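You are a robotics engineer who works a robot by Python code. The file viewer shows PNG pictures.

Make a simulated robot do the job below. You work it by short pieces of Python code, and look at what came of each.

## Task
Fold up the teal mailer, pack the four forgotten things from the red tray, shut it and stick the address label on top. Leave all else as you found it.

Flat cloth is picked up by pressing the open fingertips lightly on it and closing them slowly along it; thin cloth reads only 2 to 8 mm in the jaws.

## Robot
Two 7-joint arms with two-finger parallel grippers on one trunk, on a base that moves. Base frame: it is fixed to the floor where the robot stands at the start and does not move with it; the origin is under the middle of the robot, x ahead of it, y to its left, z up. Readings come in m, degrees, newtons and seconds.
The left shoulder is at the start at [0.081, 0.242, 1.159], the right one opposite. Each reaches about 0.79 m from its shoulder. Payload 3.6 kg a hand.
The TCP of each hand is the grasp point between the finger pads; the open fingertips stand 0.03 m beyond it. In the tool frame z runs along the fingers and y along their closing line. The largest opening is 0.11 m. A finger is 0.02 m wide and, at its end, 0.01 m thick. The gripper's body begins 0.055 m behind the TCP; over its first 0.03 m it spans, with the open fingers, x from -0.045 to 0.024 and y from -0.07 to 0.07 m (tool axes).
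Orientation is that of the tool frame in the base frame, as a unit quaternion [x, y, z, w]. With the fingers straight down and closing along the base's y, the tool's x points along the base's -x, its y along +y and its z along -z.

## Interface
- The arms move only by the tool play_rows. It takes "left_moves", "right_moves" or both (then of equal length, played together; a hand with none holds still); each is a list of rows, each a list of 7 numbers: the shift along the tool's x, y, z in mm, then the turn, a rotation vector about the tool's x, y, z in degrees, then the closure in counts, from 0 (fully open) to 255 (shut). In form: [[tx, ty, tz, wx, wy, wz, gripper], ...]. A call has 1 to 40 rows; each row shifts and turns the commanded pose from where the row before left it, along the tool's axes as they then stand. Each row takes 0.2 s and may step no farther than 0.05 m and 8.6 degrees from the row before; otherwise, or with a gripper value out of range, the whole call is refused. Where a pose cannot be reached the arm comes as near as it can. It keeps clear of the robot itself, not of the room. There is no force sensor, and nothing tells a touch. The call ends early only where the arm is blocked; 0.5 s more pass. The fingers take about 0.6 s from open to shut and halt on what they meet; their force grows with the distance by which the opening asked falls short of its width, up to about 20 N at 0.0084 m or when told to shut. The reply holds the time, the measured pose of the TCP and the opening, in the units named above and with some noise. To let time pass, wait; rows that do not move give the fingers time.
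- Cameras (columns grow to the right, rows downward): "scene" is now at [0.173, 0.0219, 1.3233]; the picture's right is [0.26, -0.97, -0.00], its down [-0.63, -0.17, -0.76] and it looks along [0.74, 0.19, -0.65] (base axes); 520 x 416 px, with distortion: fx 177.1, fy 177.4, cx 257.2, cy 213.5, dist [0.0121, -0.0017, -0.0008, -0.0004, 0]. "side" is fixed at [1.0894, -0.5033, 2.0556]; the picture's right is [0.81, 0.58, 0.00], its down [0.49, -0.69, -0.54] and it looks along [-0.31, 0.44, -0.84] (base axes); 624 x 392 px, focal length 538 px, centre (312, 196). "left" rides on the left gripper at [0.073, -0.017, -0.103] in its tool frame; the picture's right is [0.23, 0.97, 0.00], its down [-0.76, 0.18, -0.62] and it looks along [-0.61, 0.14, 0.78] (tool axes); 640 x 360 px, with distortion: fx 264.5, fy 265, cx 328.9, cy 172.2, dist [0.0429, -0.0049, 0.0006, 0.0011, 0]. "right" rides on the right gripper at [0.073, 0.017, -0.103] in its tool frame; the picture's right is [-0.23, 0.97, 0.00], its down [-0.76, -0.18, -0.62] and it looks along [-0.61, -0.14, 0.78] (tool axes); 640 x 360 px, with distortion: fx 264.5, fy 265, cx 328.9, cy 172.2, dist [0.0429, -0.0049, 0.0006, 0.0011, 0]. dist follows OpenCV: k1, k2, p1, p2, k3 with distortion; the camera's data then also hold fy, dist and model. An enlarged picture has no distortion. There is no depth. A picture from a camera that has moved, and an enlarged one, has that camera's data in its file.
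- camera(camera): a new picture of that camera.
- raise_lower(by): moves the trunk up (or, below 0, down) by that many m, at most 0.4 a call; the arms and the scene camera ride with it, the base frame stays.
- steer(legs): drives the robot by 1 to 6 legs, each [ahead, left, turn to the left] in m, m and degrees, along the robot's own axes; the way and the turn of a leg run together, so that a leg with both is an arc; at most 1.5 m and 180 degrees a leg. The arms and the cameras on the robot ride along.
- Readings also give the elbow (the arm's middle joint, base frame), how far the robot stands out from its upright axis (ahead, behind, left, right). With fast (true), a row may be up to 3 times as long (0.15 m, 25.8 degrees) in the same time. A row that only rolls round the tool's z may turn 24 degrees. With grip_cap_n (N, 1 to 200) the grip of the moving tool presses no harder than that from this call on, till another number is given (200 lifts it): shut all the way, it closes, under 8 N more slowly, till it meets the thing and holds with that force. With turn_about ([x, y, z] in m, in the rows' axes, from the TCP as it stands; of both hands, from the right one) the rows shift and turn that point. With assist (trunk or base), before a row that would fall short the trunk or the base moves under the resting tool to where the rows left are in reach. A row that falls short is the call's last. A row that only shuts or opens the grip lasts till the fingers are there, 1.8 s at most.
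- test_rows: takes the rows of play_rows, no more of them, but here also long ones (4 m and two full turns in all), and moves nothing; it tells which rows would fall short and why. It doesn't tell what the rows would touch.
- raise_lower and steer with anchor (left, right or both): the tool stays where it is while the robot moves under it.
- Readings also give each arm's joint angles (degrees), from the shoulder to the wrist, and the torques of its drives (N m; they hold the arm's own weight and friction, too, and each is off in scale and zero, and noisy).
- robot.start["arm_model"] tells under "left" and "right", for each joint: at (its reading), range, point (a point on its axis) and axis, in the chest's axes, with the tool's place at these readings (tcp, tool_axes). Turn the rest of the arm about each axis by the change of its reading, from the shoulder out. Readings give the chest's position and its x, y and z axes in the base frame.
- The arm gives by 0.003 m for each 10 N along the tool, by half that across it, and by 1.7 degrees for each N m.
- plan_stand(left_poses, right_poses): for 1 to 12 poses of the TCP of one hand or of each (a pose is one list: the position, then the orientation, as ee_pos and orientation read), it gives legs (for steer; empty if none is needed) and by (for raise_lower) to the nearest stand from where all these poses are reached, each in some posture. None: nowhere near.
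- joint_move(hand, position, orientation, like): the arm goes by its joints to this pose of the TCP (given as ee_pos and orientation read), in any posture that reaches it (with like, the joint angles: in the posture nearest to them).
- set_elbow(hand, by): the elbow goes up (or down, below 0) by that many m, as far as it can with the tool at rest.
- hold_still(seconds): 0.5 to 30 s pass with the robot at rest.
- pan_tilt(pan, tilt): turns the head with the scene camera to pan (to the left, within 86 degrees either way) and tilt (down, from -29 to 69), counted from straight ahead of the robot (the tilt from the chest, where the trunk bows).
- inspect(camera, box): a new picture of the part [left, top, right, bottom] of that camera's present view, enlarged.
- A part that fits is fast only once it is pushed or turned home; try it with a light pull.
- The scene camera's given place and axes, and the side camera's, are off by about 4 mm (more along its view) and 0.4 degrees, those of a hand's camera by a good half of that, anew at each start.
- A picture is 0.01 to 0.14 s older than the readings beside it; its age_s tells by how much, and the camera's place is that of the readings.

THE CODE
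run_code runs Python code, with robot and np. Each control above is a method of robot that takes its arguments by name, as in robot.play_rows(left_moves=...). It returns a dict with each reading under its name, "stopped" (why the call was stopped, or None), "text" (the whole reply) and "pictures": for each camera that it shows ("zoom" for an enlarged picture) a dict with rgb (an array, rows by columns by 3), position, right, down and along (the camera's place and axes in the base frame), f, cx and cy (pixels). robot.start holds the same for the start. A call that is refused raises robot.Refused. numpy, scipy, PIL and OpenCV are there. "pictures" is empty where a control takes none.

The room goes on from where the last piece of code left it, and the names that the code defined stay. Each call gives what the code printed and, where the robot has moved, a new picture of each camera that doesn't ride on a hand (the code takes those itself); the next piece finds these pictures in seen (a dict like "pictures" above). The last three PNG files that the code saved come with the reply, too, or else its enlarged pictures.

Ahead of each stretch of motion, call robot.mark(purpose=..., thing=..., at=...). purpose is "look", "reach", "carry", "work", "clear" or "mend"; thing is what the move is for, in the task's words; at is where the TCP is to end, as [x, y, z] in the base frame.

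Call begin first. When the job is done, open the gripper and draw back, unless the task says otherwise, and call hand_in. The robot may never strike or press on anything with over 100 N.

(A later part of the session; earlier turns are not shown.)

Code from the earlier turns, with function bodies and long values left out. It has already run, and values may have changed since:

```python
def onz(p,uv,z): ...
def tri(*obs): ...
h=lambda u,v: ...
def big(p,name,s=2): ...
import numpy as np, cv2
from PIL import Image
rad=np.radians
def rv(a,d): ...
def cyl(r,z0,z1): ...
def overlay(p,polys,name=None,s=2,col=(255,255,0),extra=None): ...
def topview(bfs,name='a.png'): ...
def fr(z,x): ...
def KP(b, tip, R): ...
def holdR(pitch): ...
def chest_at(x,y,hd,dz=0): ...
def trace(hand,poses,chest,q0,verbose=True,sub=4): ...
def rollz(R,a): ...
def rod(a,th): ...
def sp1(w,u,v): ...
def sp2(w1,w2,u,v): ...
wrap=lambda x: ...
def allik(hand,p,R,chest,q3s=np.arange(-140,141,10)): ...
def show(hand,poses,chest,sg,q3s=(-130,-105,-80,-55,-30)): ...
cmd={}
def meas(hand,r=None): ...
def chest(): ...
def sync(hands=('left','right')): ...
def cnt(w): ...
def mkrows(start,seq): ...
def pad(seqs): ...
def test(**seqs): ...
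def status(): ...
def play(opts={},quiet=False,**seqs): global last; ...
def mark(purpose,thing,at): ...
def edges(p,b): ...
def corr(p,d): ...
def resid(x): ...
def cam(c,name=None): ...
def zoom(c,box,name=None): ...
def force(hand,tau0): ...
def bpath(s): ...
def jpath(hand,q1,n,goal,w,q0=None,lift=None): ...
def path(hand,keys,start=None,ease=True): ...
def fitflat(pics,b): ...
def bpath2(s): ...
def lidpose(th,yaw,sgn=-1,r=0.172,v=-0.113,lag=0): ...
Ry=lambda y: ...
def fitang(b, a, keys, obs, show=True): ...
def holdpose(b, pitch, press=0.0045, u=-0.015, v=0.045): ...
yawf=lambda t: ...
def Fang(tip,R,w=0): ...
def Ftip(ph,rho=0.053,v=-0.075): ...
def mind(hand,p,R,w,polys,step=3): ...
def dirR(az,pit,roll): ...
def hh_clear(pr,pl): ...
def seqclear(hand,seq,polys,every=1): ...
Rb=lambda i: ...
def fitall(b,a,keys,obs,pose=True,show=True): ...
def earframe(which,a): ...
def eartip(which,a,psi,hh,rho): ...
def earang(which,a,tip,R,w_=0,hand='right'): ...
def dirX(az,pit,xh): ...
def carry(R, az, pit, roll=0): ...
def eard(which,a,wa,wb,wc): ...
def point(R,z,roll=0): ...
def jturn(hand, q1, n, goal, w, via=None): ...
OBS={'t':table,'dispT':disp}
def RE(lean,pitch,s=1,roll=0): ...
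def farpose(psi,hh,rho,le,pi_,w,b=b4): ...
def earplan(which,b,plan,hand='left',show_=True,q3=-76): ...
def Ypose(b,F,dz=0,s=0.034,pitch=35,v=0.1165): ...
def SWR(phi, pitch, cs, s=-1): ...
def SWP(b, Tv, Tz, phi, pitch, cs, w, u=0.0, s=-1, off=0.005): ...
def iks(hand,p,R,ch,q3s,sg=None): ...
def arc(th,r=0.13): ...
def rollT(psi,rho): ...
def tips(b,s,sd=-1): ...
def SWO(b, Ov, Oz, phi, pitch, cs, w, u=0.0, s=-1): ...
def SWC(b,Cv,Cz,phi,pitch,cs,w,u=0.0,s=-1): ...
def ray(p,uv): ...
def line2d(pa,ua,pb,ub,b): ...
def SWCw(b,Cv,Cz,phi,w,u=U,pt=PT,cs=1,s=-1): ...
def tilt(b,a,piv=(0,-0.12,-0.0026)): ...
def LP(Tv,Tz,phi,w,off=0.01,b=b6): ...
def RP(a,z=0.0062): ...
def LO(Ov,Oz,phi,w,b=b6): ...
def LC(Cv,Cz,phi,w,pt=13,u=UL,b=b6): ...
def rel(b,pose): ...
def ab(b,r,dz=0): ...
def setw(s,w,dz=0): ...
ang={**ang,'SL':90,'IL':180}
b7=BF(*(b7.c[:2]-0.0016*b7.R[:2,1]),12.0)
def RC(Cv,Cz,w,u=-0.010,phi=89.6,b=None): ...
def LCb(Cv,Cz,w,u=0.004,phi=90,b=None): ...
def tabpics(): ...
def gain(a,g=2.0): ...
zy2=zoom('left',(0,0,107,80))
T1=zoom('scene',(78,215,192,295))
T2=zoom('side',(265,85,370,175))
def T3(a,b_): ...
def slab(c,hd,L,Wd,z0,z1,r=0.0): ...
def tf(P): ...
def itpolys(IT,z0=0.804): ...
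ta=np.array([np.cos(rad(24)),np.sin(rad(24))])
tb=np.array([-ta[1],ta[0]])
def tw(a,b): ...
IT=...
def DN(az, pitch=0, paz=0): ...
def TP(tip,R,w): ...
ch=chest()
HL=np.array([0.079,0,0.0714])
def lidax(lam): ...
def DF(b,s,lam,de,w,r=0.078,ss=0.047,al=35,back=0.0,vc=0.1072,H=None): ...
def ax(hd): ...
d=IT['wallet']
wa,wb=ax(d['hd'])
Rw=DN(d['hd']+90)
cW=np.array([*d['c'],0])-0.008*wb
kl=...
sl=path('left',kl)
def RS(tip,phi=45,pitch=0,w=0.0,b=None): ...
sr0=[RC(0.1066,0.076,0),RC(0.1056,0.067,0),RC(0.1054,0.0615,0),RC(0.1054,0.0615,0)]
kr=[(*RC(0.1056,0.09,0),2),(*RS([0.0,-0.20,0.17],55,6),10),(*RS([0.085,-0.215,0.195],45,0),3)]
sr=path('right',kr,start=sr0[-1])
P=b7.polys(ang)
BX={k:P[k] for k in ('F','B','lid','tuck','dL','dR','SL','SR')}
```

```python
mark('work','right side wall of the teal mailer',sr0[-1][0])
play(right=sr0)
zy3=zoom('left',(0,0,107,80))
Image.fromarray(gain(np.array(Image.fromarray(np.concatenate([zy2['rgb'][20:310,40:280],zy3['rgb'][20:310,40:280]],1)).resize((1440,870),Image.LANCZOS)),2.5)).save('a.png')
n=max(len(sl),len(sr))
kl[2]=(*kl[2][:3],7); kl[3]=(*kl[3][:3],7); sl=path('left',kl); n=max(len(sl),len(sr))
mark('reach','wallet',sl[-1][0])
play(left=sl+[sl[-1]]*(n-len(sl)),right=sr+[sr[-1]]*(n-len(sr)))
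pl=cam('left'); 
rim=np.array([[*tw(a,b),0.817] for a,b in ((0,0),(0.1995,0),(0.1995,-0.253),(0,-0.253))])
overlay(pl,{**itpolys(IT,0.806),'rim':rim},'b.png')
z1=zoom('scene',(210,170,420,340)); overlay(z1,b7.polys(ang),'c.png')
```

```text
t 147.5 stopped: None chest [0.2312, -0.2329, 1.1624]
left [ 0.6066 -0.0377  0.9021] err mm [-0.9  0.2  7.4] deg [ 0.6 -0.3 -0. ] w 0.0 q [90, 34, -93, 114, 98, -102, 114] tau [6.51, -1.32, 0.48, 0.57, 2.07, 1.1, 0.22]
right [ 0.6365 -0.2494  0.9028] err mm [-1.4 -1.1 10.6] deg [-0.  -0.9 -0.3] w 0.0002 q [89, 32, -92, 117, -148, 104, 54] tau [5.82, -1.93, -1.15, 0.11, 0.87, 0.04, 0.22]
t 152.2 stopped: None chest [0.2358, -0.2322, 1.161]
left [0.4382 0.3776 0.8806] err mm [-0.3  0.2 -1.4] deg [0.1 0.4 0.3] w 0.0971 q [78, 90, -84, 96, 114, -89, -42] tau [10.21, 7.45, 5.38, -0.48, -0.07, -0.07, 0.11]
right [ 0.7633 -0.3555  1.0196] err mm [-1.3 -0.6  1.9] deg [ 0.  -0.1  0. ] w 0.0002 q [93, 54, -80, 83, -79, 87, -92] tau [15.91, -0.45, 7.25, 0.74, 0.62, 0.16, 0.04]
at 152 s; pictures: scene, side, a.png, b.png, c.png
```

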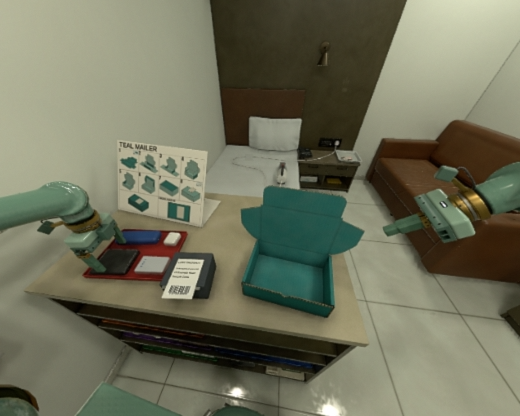

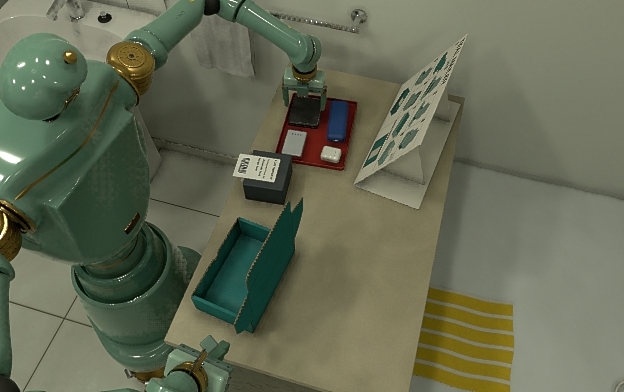

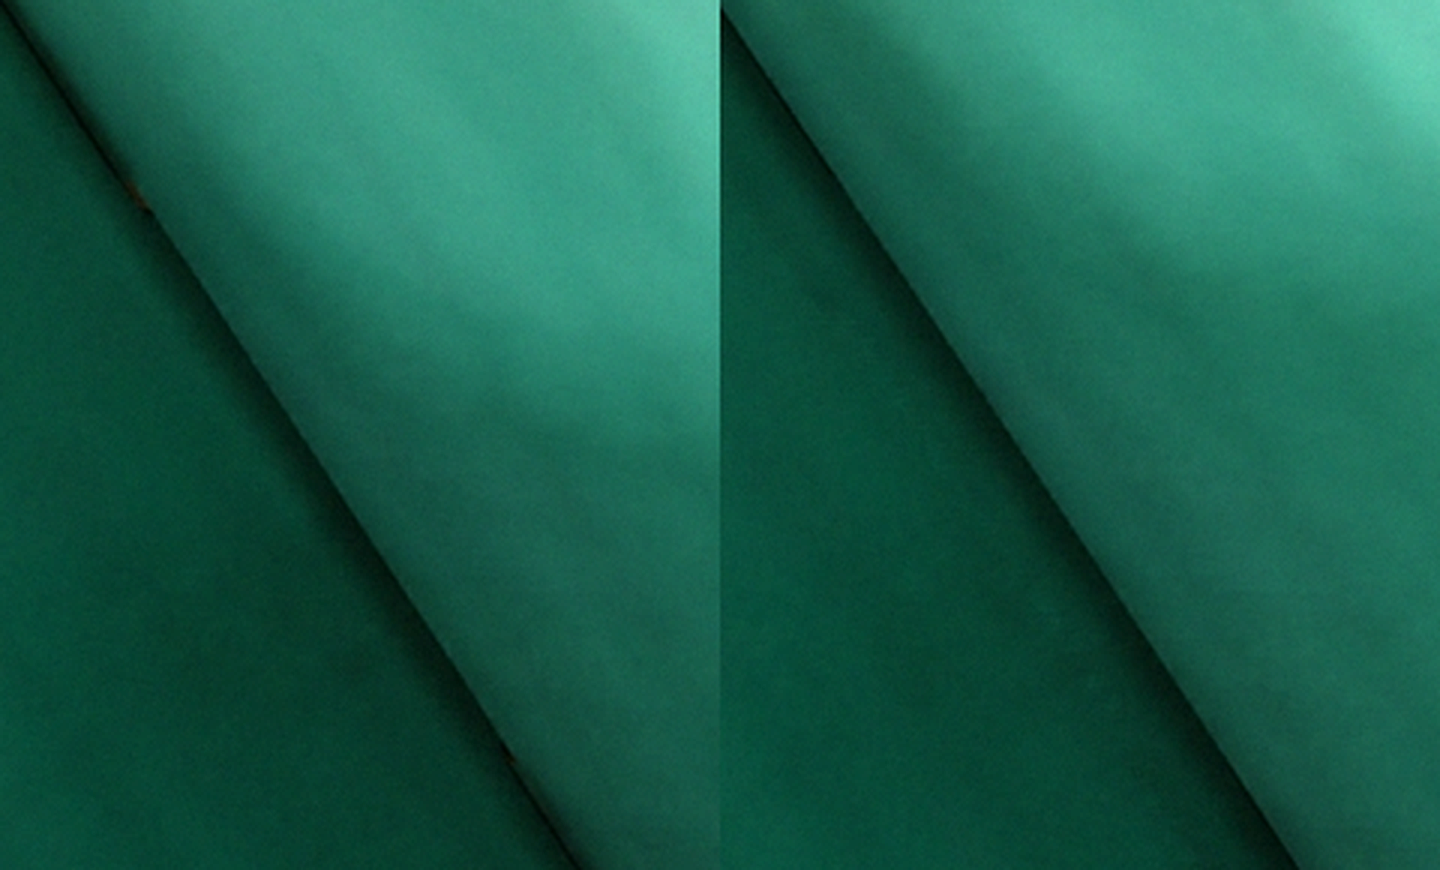

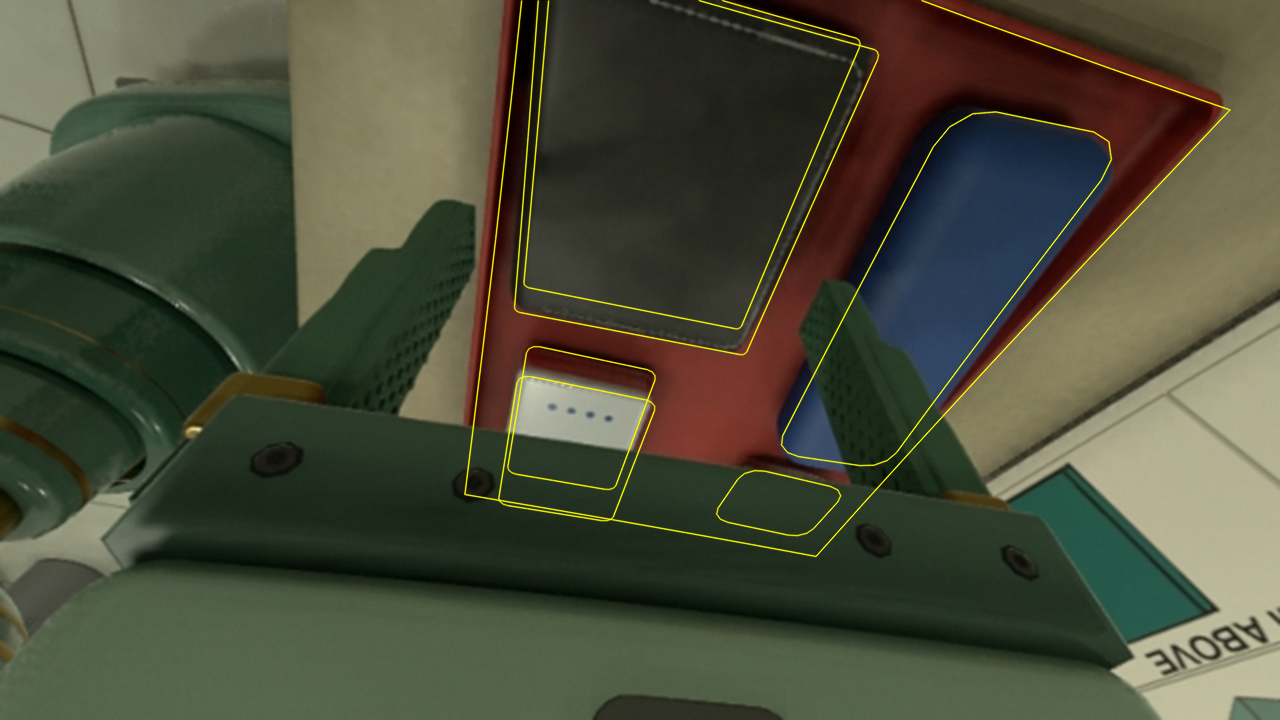

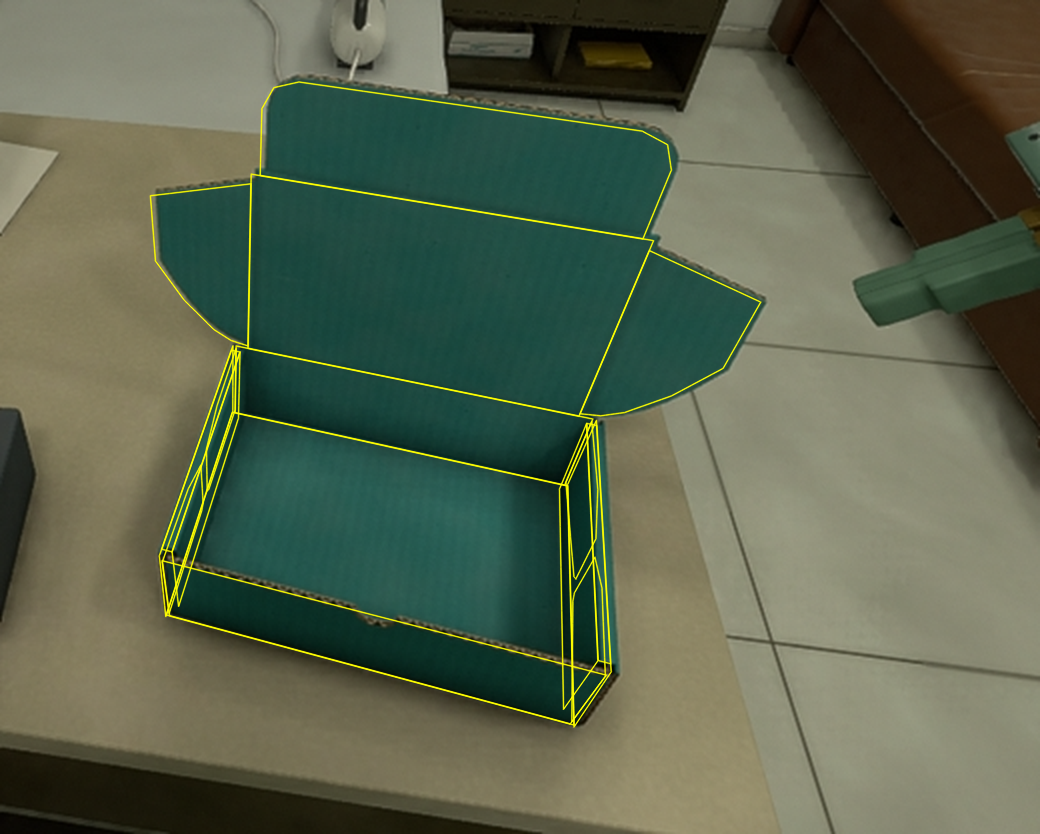

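```python
for nm,a,b_,c in (('pb far',(616,459),(479,437),(608,419)),('pb near',(579,518),(407,426),(552,407)),('wal FR',(539,371),(624,342),(738,346)),('wal FL',(275,366),(665,127),(860,66)),('tray FL',(418,178),(968,149),(1218,100))):
    X,r=tri((T1,h(*a)),(T2,h(*b_)),(pl,h(*c))); X2,r2=tri((T1,h(*a)),(pl,h(*c))); print(nm,X.round(4),np.round(r,1).tolist(),X2.round(4))
zl=zoom('left',(215,40,345,160)); overlay(zl,{**itpolys(IT,0.806),'rim':rim},'a.png')
z2=zoom('side',(272,70,342,135)); overlay(z2,{'rim':rim},'b.png'); big(zoom('scene',(75,225,145,285)),'c.png')
```

```text
pb far [0.4799 0.2961 0.8259] [[0.2, 0.6], [-1.4, -0.5], [1.4, 0.3]] [0.4793 0.2958 0.8263]
pb near [0.4575 0.2863 0.8259] [[0.1, 0.8], [-0.9, -0.6], [1.2, 0.3]] [0.457  0.2862 0.8263]
wal FR [0.4946 0.3595 0.8233] [[0.2, -0.1], [-1.8, 0.2], [1.5, -0.0]] [0.4939 0.3589 0.8237]
wal FL [0.4499 0.4485 0.8242] [[0.3, 1.0], [-1.7, -0.1], [3.6, 0.3]] [0.4489 0.4475 0.8255]
tray FL [0.5403 0.5086 0.8146] [[-1.4, 1.9], [-0.2, 1.6], [4.7, 1.1]] [0.541  0.5088 0.8135]
at 152 s; pictures: a.png, b.png, c.png
```

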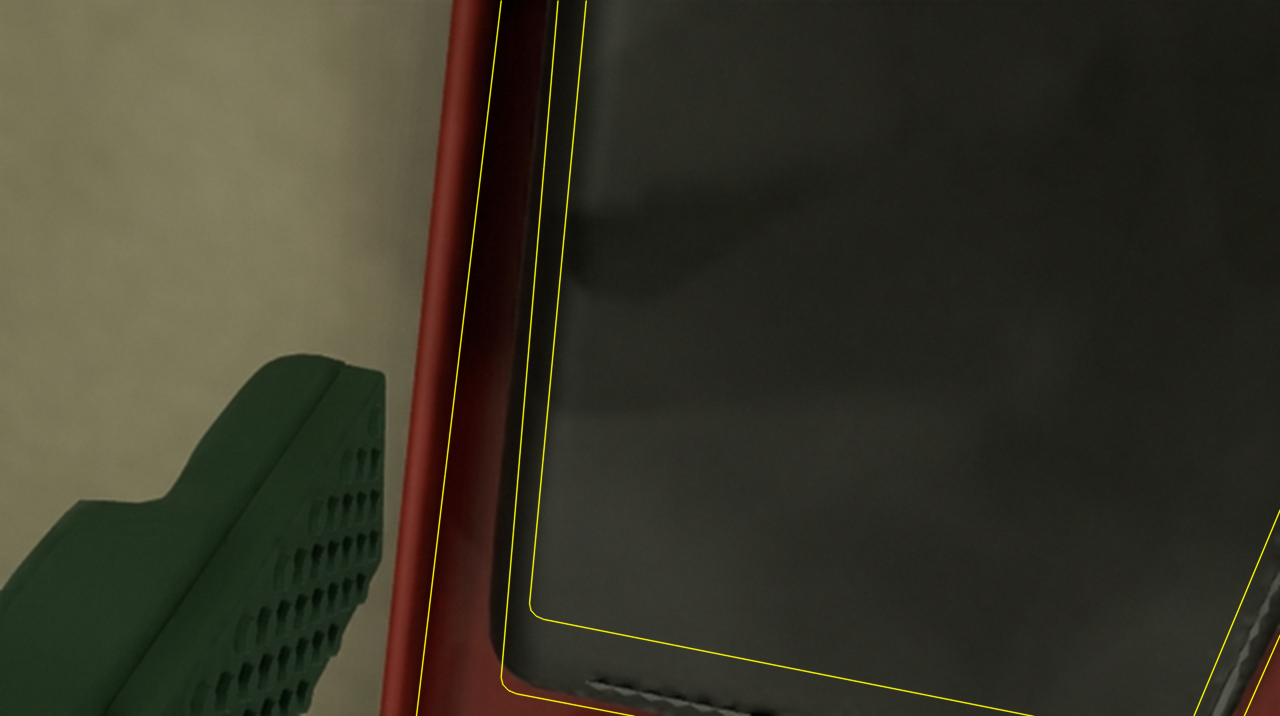

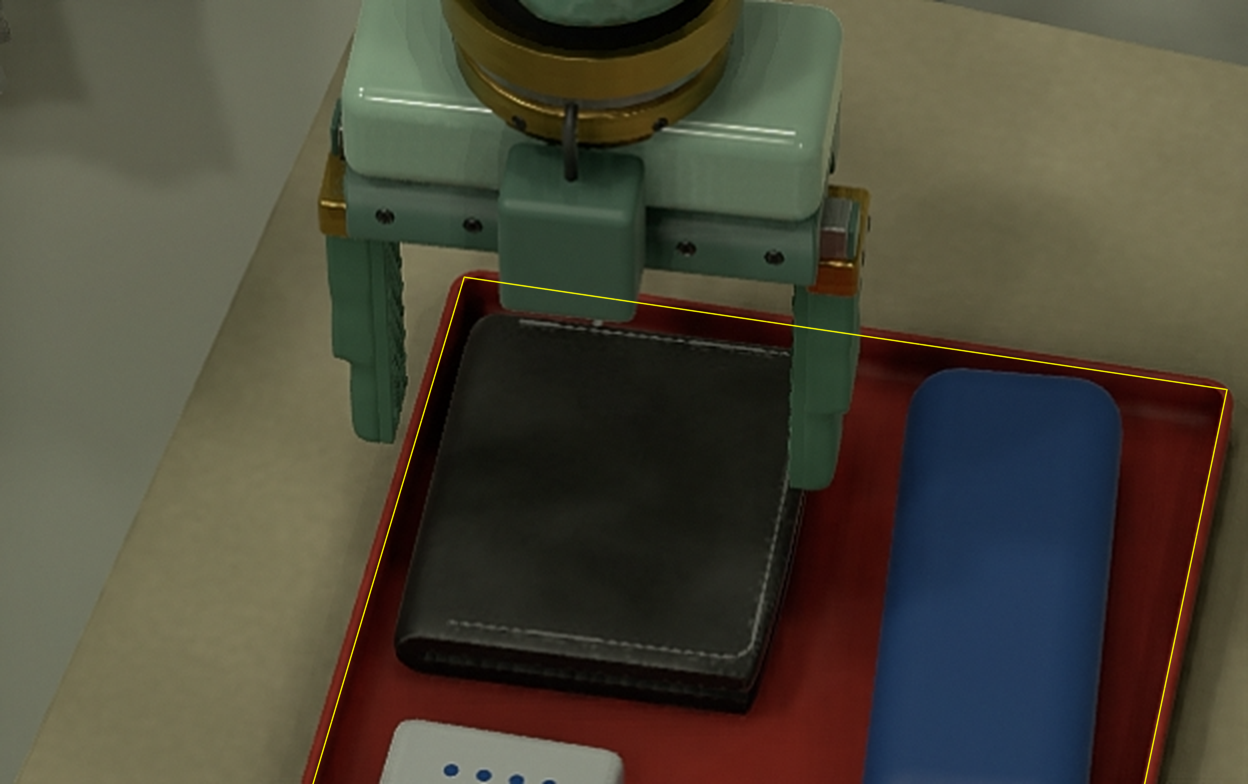

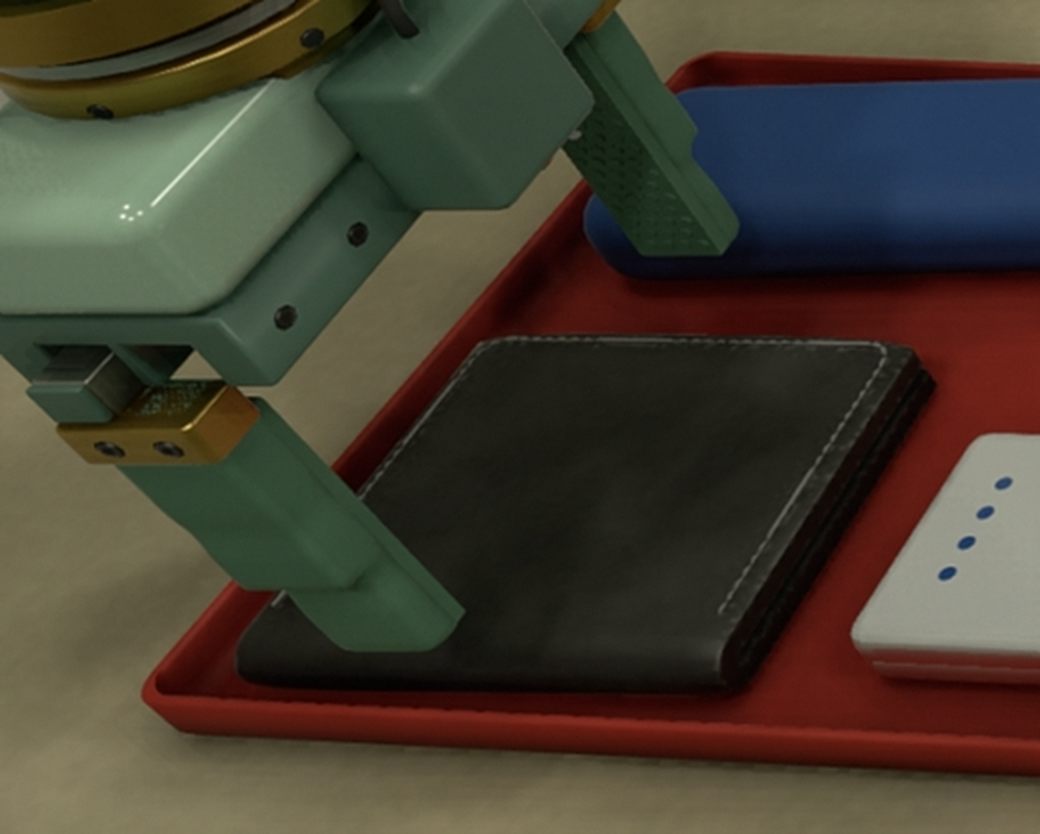

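```python
p0=meas('left')[0]
def AB(P): return np.round([(P-p0)@wa,(P-p0)@wb],4).tolist()
print('rim outer',[AB(onz(zl,h(*u),0.816)) for u in ((452,5),(418,350),(383,710))])
print('rim inner',[AB(onz(zl,h(*u),0.816)) for u in ((478,5),(443,350),(408,710))])
print('wallet near',[AB(onz(zl,h(*u),0.815)) for u in ((548,5),(515,350),(491,600))])
print('wallet far',[AB(onz(pl,h(*u),0.821)) for u in ((874,60),(810,205),(745,350))])
print('glasses near',[AB(onz(pl,h(*u),0.823)) for u in ((918,140),(850,275),(782,410))])
print('wallet ends',AB(onz(pl,h(640,334),0.823)),AB(onz(pl,h(780,22),0.823)))
```

```text
rim outer [[-0.0559, 0.029], [-0.0579, -0.0074], [-0.0605, -0.0582]]
rim inner [[-0.0535, 0.0296], [-0.0552, -0.0068], [-0.0574, -0.0575]]
wallet near [[-0.0471, 0.0309], [-0.0476, -0.0054], [-0.0482, -0.0388]]
wallet far [[0.045, 0.0593], [0.0453, 0.017], [0.0449, -0.0451]]
glasses near [[0.0668, 0.0433], [0.0684, -0.0031], [0.0704, -0.0712]]
wallet ends [0.0026, -0.0456] [0.0165, 0.062]
at 152 s; pictures: none, as the robot has not moved
```

```python
c0=np.array([*cmd['left'][0][:2],0])-0.001*wa+0.004*wb
s1=path('left',[(*TP(c0+[0,0,0.8203],Rw,0.1003),3)]); s1=[setw(s,0.1003) for s in s1]
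play(left=s1)
p,R=meas('left'); zt_=p[2]-0.03; print('tip z',zt_, AB(p))
if 0.8165<zt_<0.8205:
    s2=[TP(c0+0.004*wa+[0,0,0.8203],Rw,0.0972),TP(c0+0.008*wa+[0,0,0.8200],Rw,0.0972),TP(c0+0.0085*wa+[0,0,0.8155],Rw,0.0972),TP(c0+0.0085*wa+[0,0,0.8110],Rw,0.0972)]
    play(left=s2); p,R=meas('left'); print('tip z',p[2]-0.03, AB(p))
    big(cam('left'),'a.png'); big(zoom('scene',(75,225,145,285)),'b.png')
```

```text
t 153.1 stopped: None chest [0.2348, -0.232, 1.1599]
left [0.4362 0.3786 0.8515] err mm [ 0.4 -1.9  1.2] deg [0.4 0.  0.3] w 0.1001 q [74, 89, -85, 94, 111, -82, -45] tau [6.77, 6.14, 4.08, -0.68, 0.1, -0.17, 0.02]
right [ 0.7629 -0.3566  1.0192] err mm [-1.7 -1.7  1.5] deg [-0.  -0.1  0.1] w 0.0002 q [93, 54, -80, 83, -79, 87, -92] tau [14.86, 0.09, 6.98, 0.34, 0.58, 0.01, 0.05]
tip z 0.8215 [-0.0013, 0.0018]
at 153 s; pictures: scene, side
```

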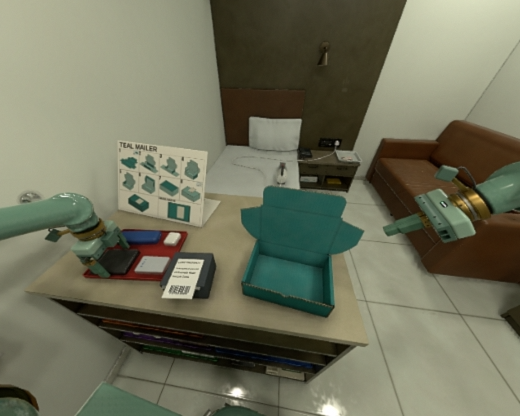

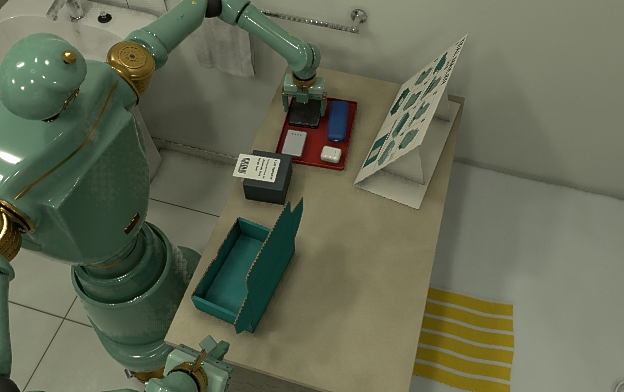

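```python
big(cam('left'),'a.png'); big(zoom('scene',(75,225,145,285)),'b.png'); big(zoom('side',(272,70,342,135)),'c.png')
```

```text
at 153 s; pictures: a.png, b.png, c.png
```

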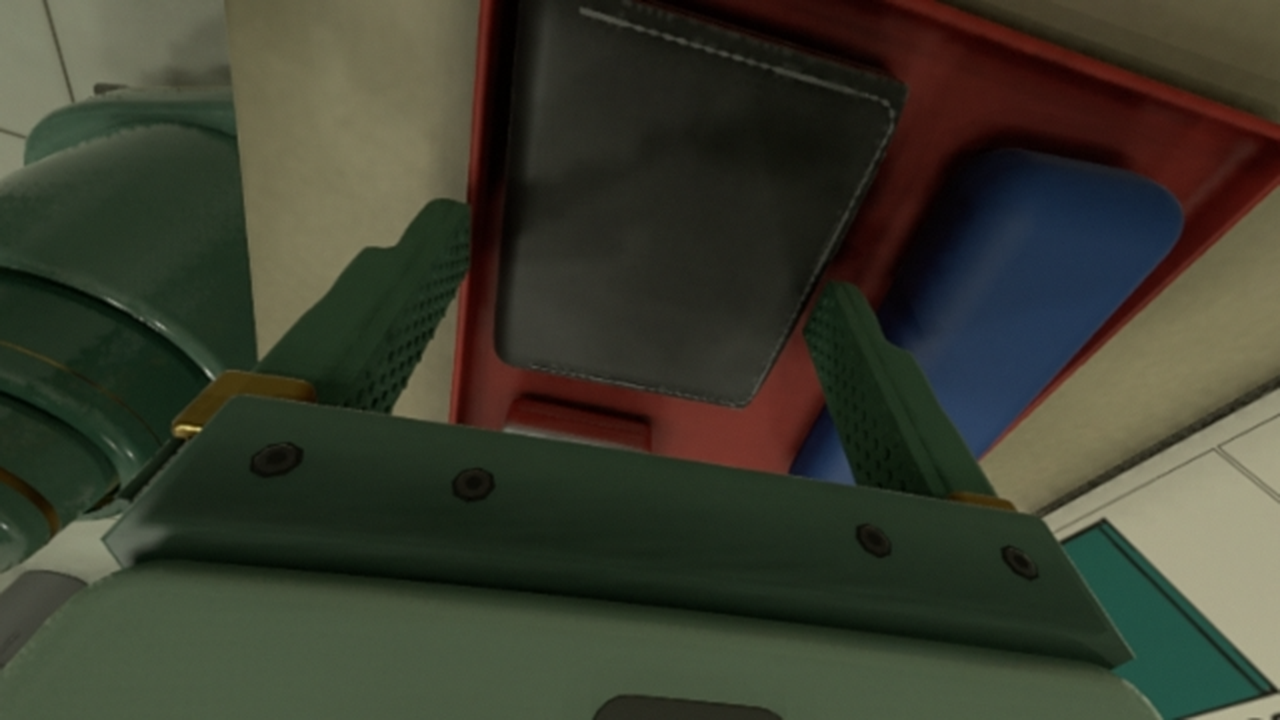

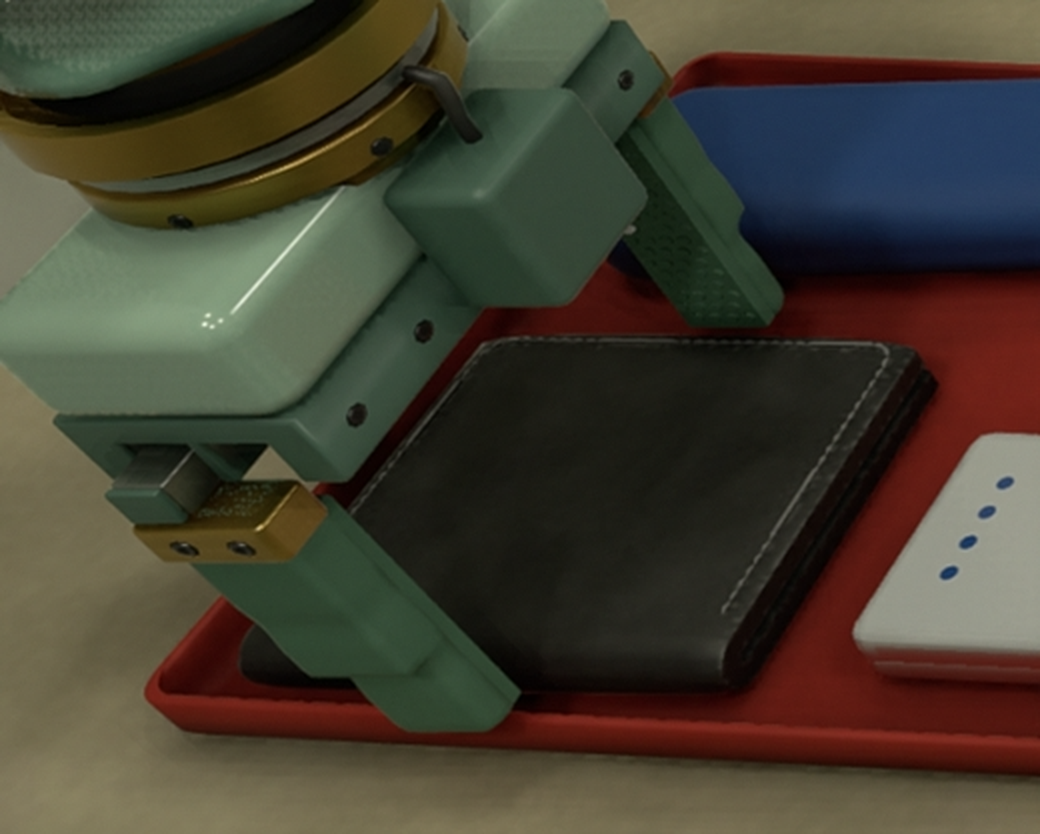

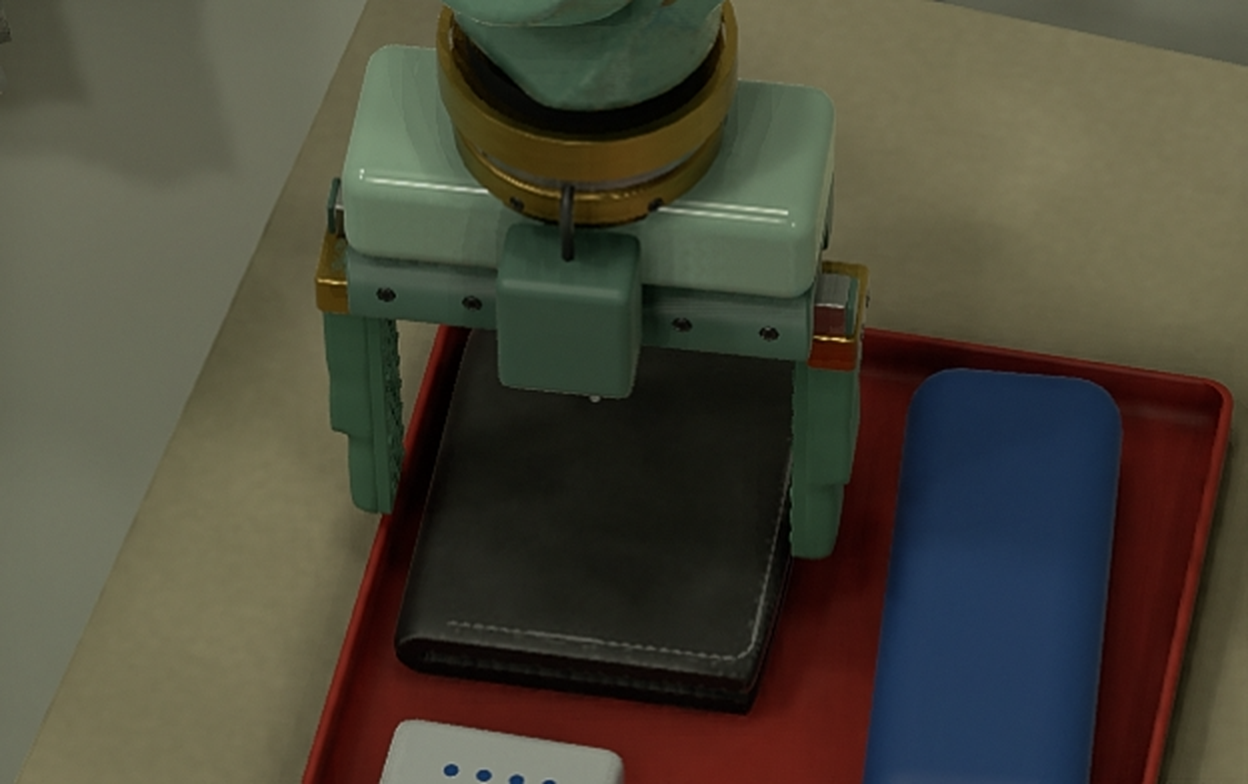

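```python
A1=zoom('scene',(75,225,145,285)); A2=zoom('side',(272,70,342,135))
for a,b_ in (((521,696),(392,512)),((765,325),(793,556))):
    X,r=tri((A1,h(*a)),(A2,h(*b_))); print(X.round(4),np.round(r,1).tolist(),AB(X))
X,r=tri((A1,h(884,346)),(A2,h(748,655))); print('wallet stitch',X.round(4),np.round(r,1).tolist())
X,r=tri((A1,h(722,611)),(A2,h(447,623))); print('wallet stitch',X.round(4),np.round(r,1).tolist())
pl=cam('left')
for zz_ in (0.812,0.814,0.816,0.818): print(zz_,AB(onz(A1,h(600,719),zz_)),AB(onz(A2,h(352,612),zz_)),AB(onz(pl,h(462,360),zz_)))
```

```text
[0.3946 0.3473 0.8218] [[-0.6, -0.2], [-0.0, 0.4]] [-0.0526, -0.007]
[0.4852 0.3935 0.8231] [[1.2, 0.5], [0.1, -1.2]] [0.0491, -0.0074]
wallet stitch [0.4945 0.3608 0.823 ] [[1.3, 0.5], [0.2, -1.3]]
wallet stitch [0.4281 0.3254 0.8236] [[0.8, 0.3], [0.1, -0.7]]
0.812 [-0.0526, -0.0197] [-0.0589, -0.0322] [-0.0589, -0.0534]
0.814 [-0.0538, -0.0214] [-0.0585, -0.0339] [-0.0584, -0.0516]
0.816 [-0.0549, -0.0231] [-0.0581, -0.0356] [-0.0579, -0.0497]
0.818 [-0.0561, -0.0248] [-0.0577, -0.0373] [-0.0573, -0.0479]
at 153 s; pictures: 442_zoom.png, 443_zoom.png
```

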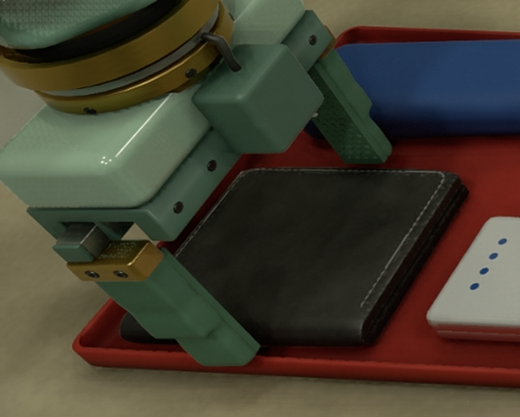

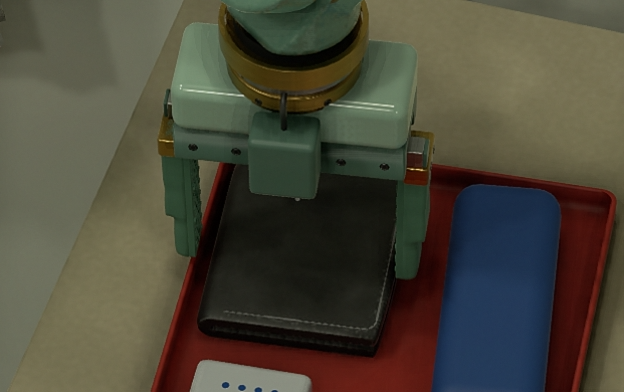

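```python
s2=[TP(c0+0.001*wa+[0,0,0.8180],Rw,0.0972),TP(c0+0.005*wa+[0,0,0.8178],Rw,0.0972),TP(c0+0.0088*wa+[0,0,0.8176],Rw,0.0972),TP(c0+0.009*wa+[0,0,0.8135],Rw,0.0972),TP(c0+0.009*wa+[0,0,0.8090],Rw,0.0972)]
play(left=s2); p,R=meas('left'); print('tip z',p[2]-0.03, AB(p))
big(cam('left'),'a.png'); big(zoom('scene',(75,225,145,285)),'b.png'); big(zoom('side',(272,70,342,135)),'c.png')
```

```text
t 155.0 stopped: None chest [0.2352, -0.2312, 1.1616]
left [0.4429 0.3837 0.8382] err mm [-0.9 -0.9 -0.8] deg [0.2 0.3 0.2] w 0.0968 q [73, 86, -86, 91, 111, -80, -47] tau [10.31, 8.82, 5.31, -0.49, -0.04, -0.18, 0.1]
right [ 0.7636 -0.3559  1.0191] err mm [-1.  -1.   1.4] deg [ 0.  -0.1  0. ] w 0.0002 q [93, 54, -80, 83, -79, 87, -92] tau [15.02, -0.24, 7.08, 0.26, 0.54, 0.08, 0.13]
tip z 0.8081999999999999 [0.007, 0.0033]
at 155 s; pictures: scene, side, a.png, b.png, c.png
```

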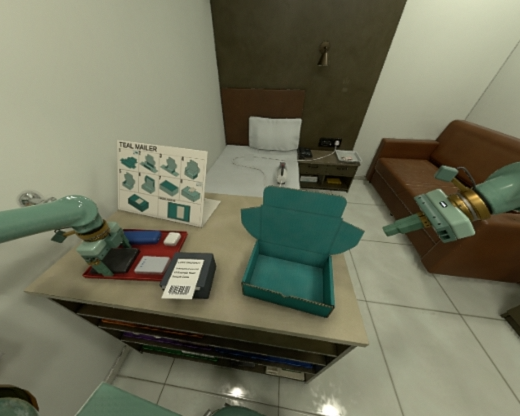

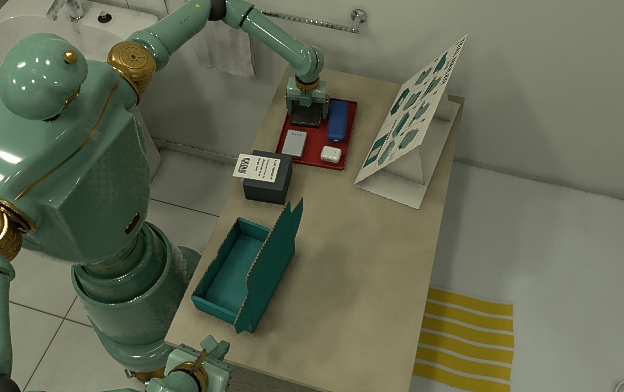

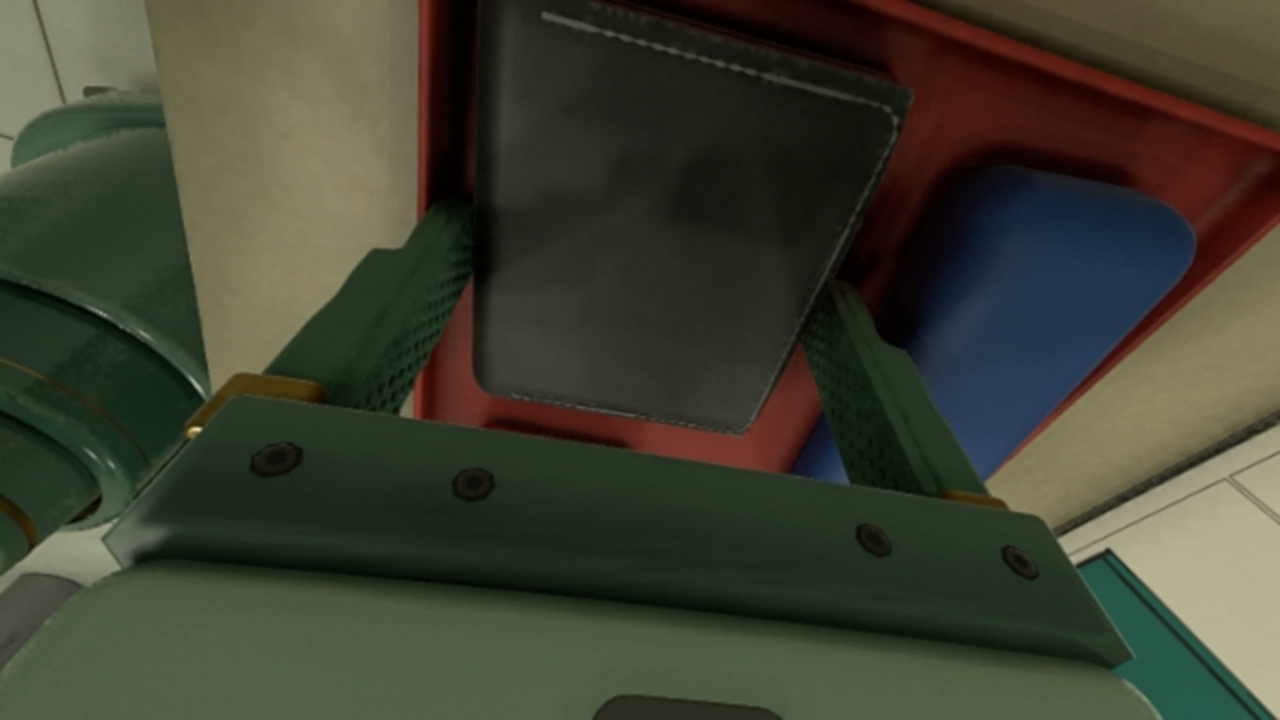

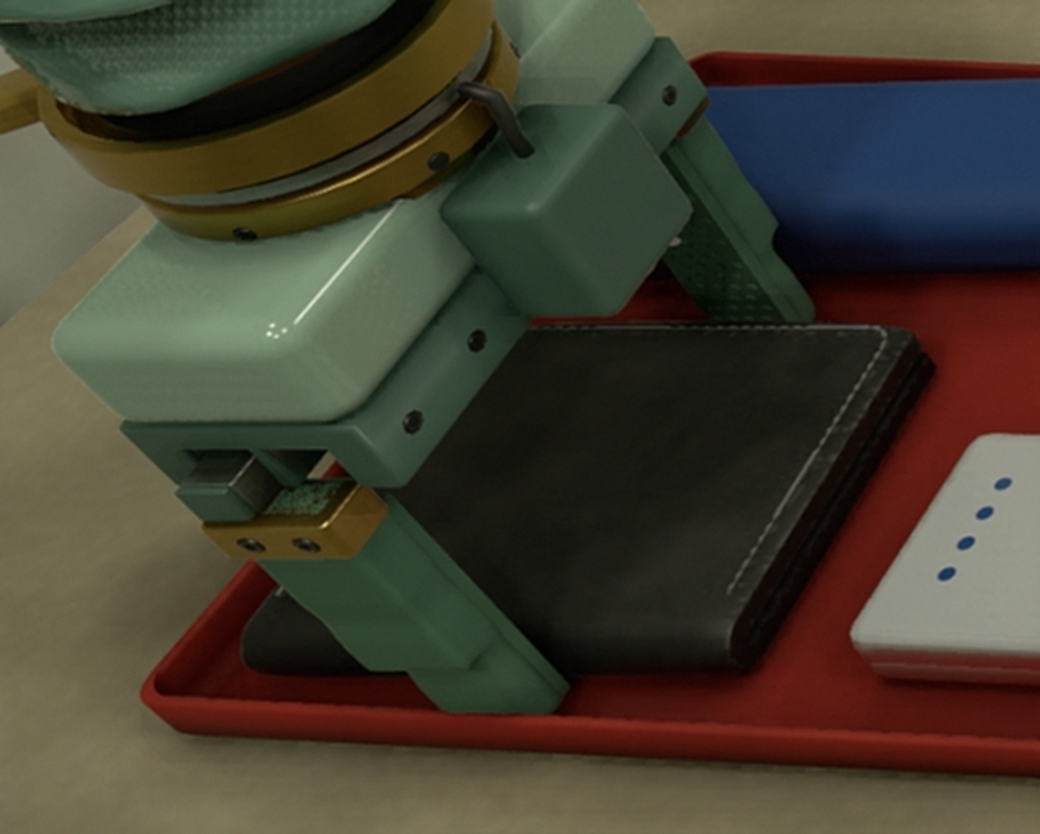

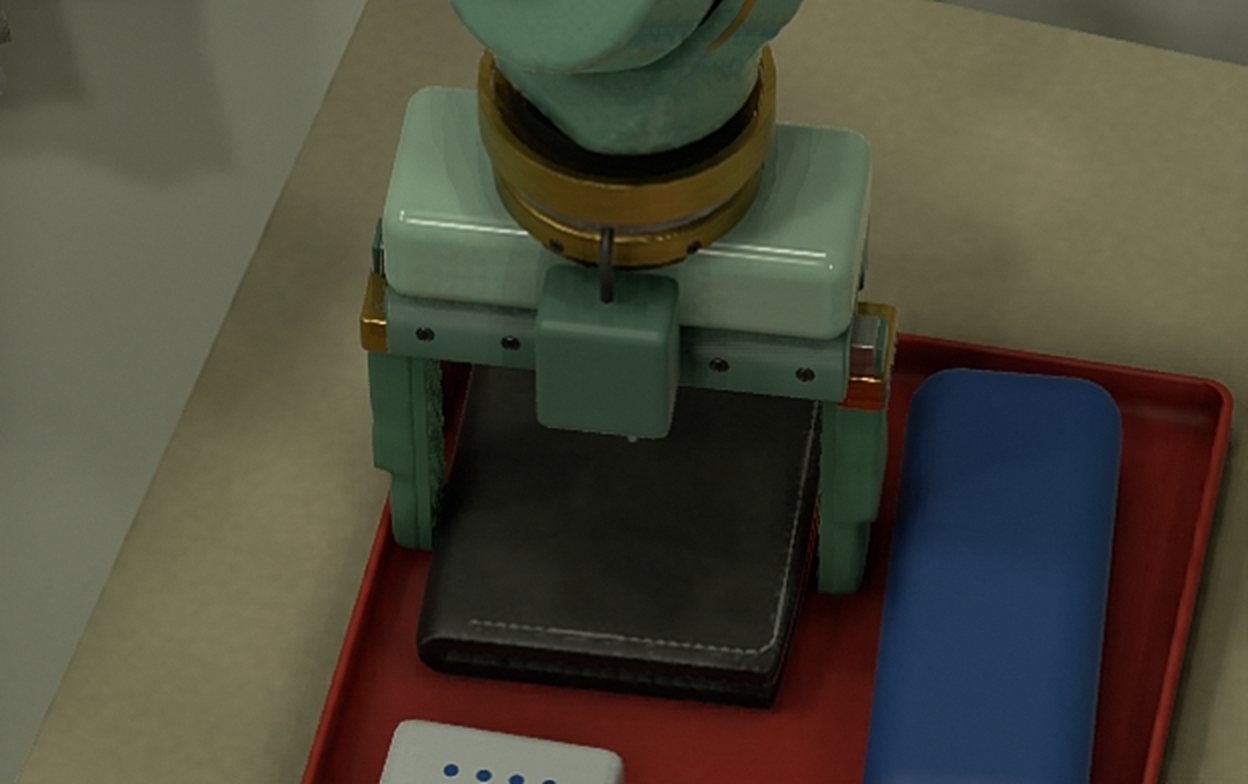

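```python
z1=zoom('scene',(225,175,385,330)); z2=zoom('side',(170,185,330,345))
overlay(z1,b7.polys(ang),'a.png'); overlay(z2,b7.polys(ang),'b.png'); big(z1,'c.png')
```

```text
at 155 s; pictures: a.png, b.png, c.png
```

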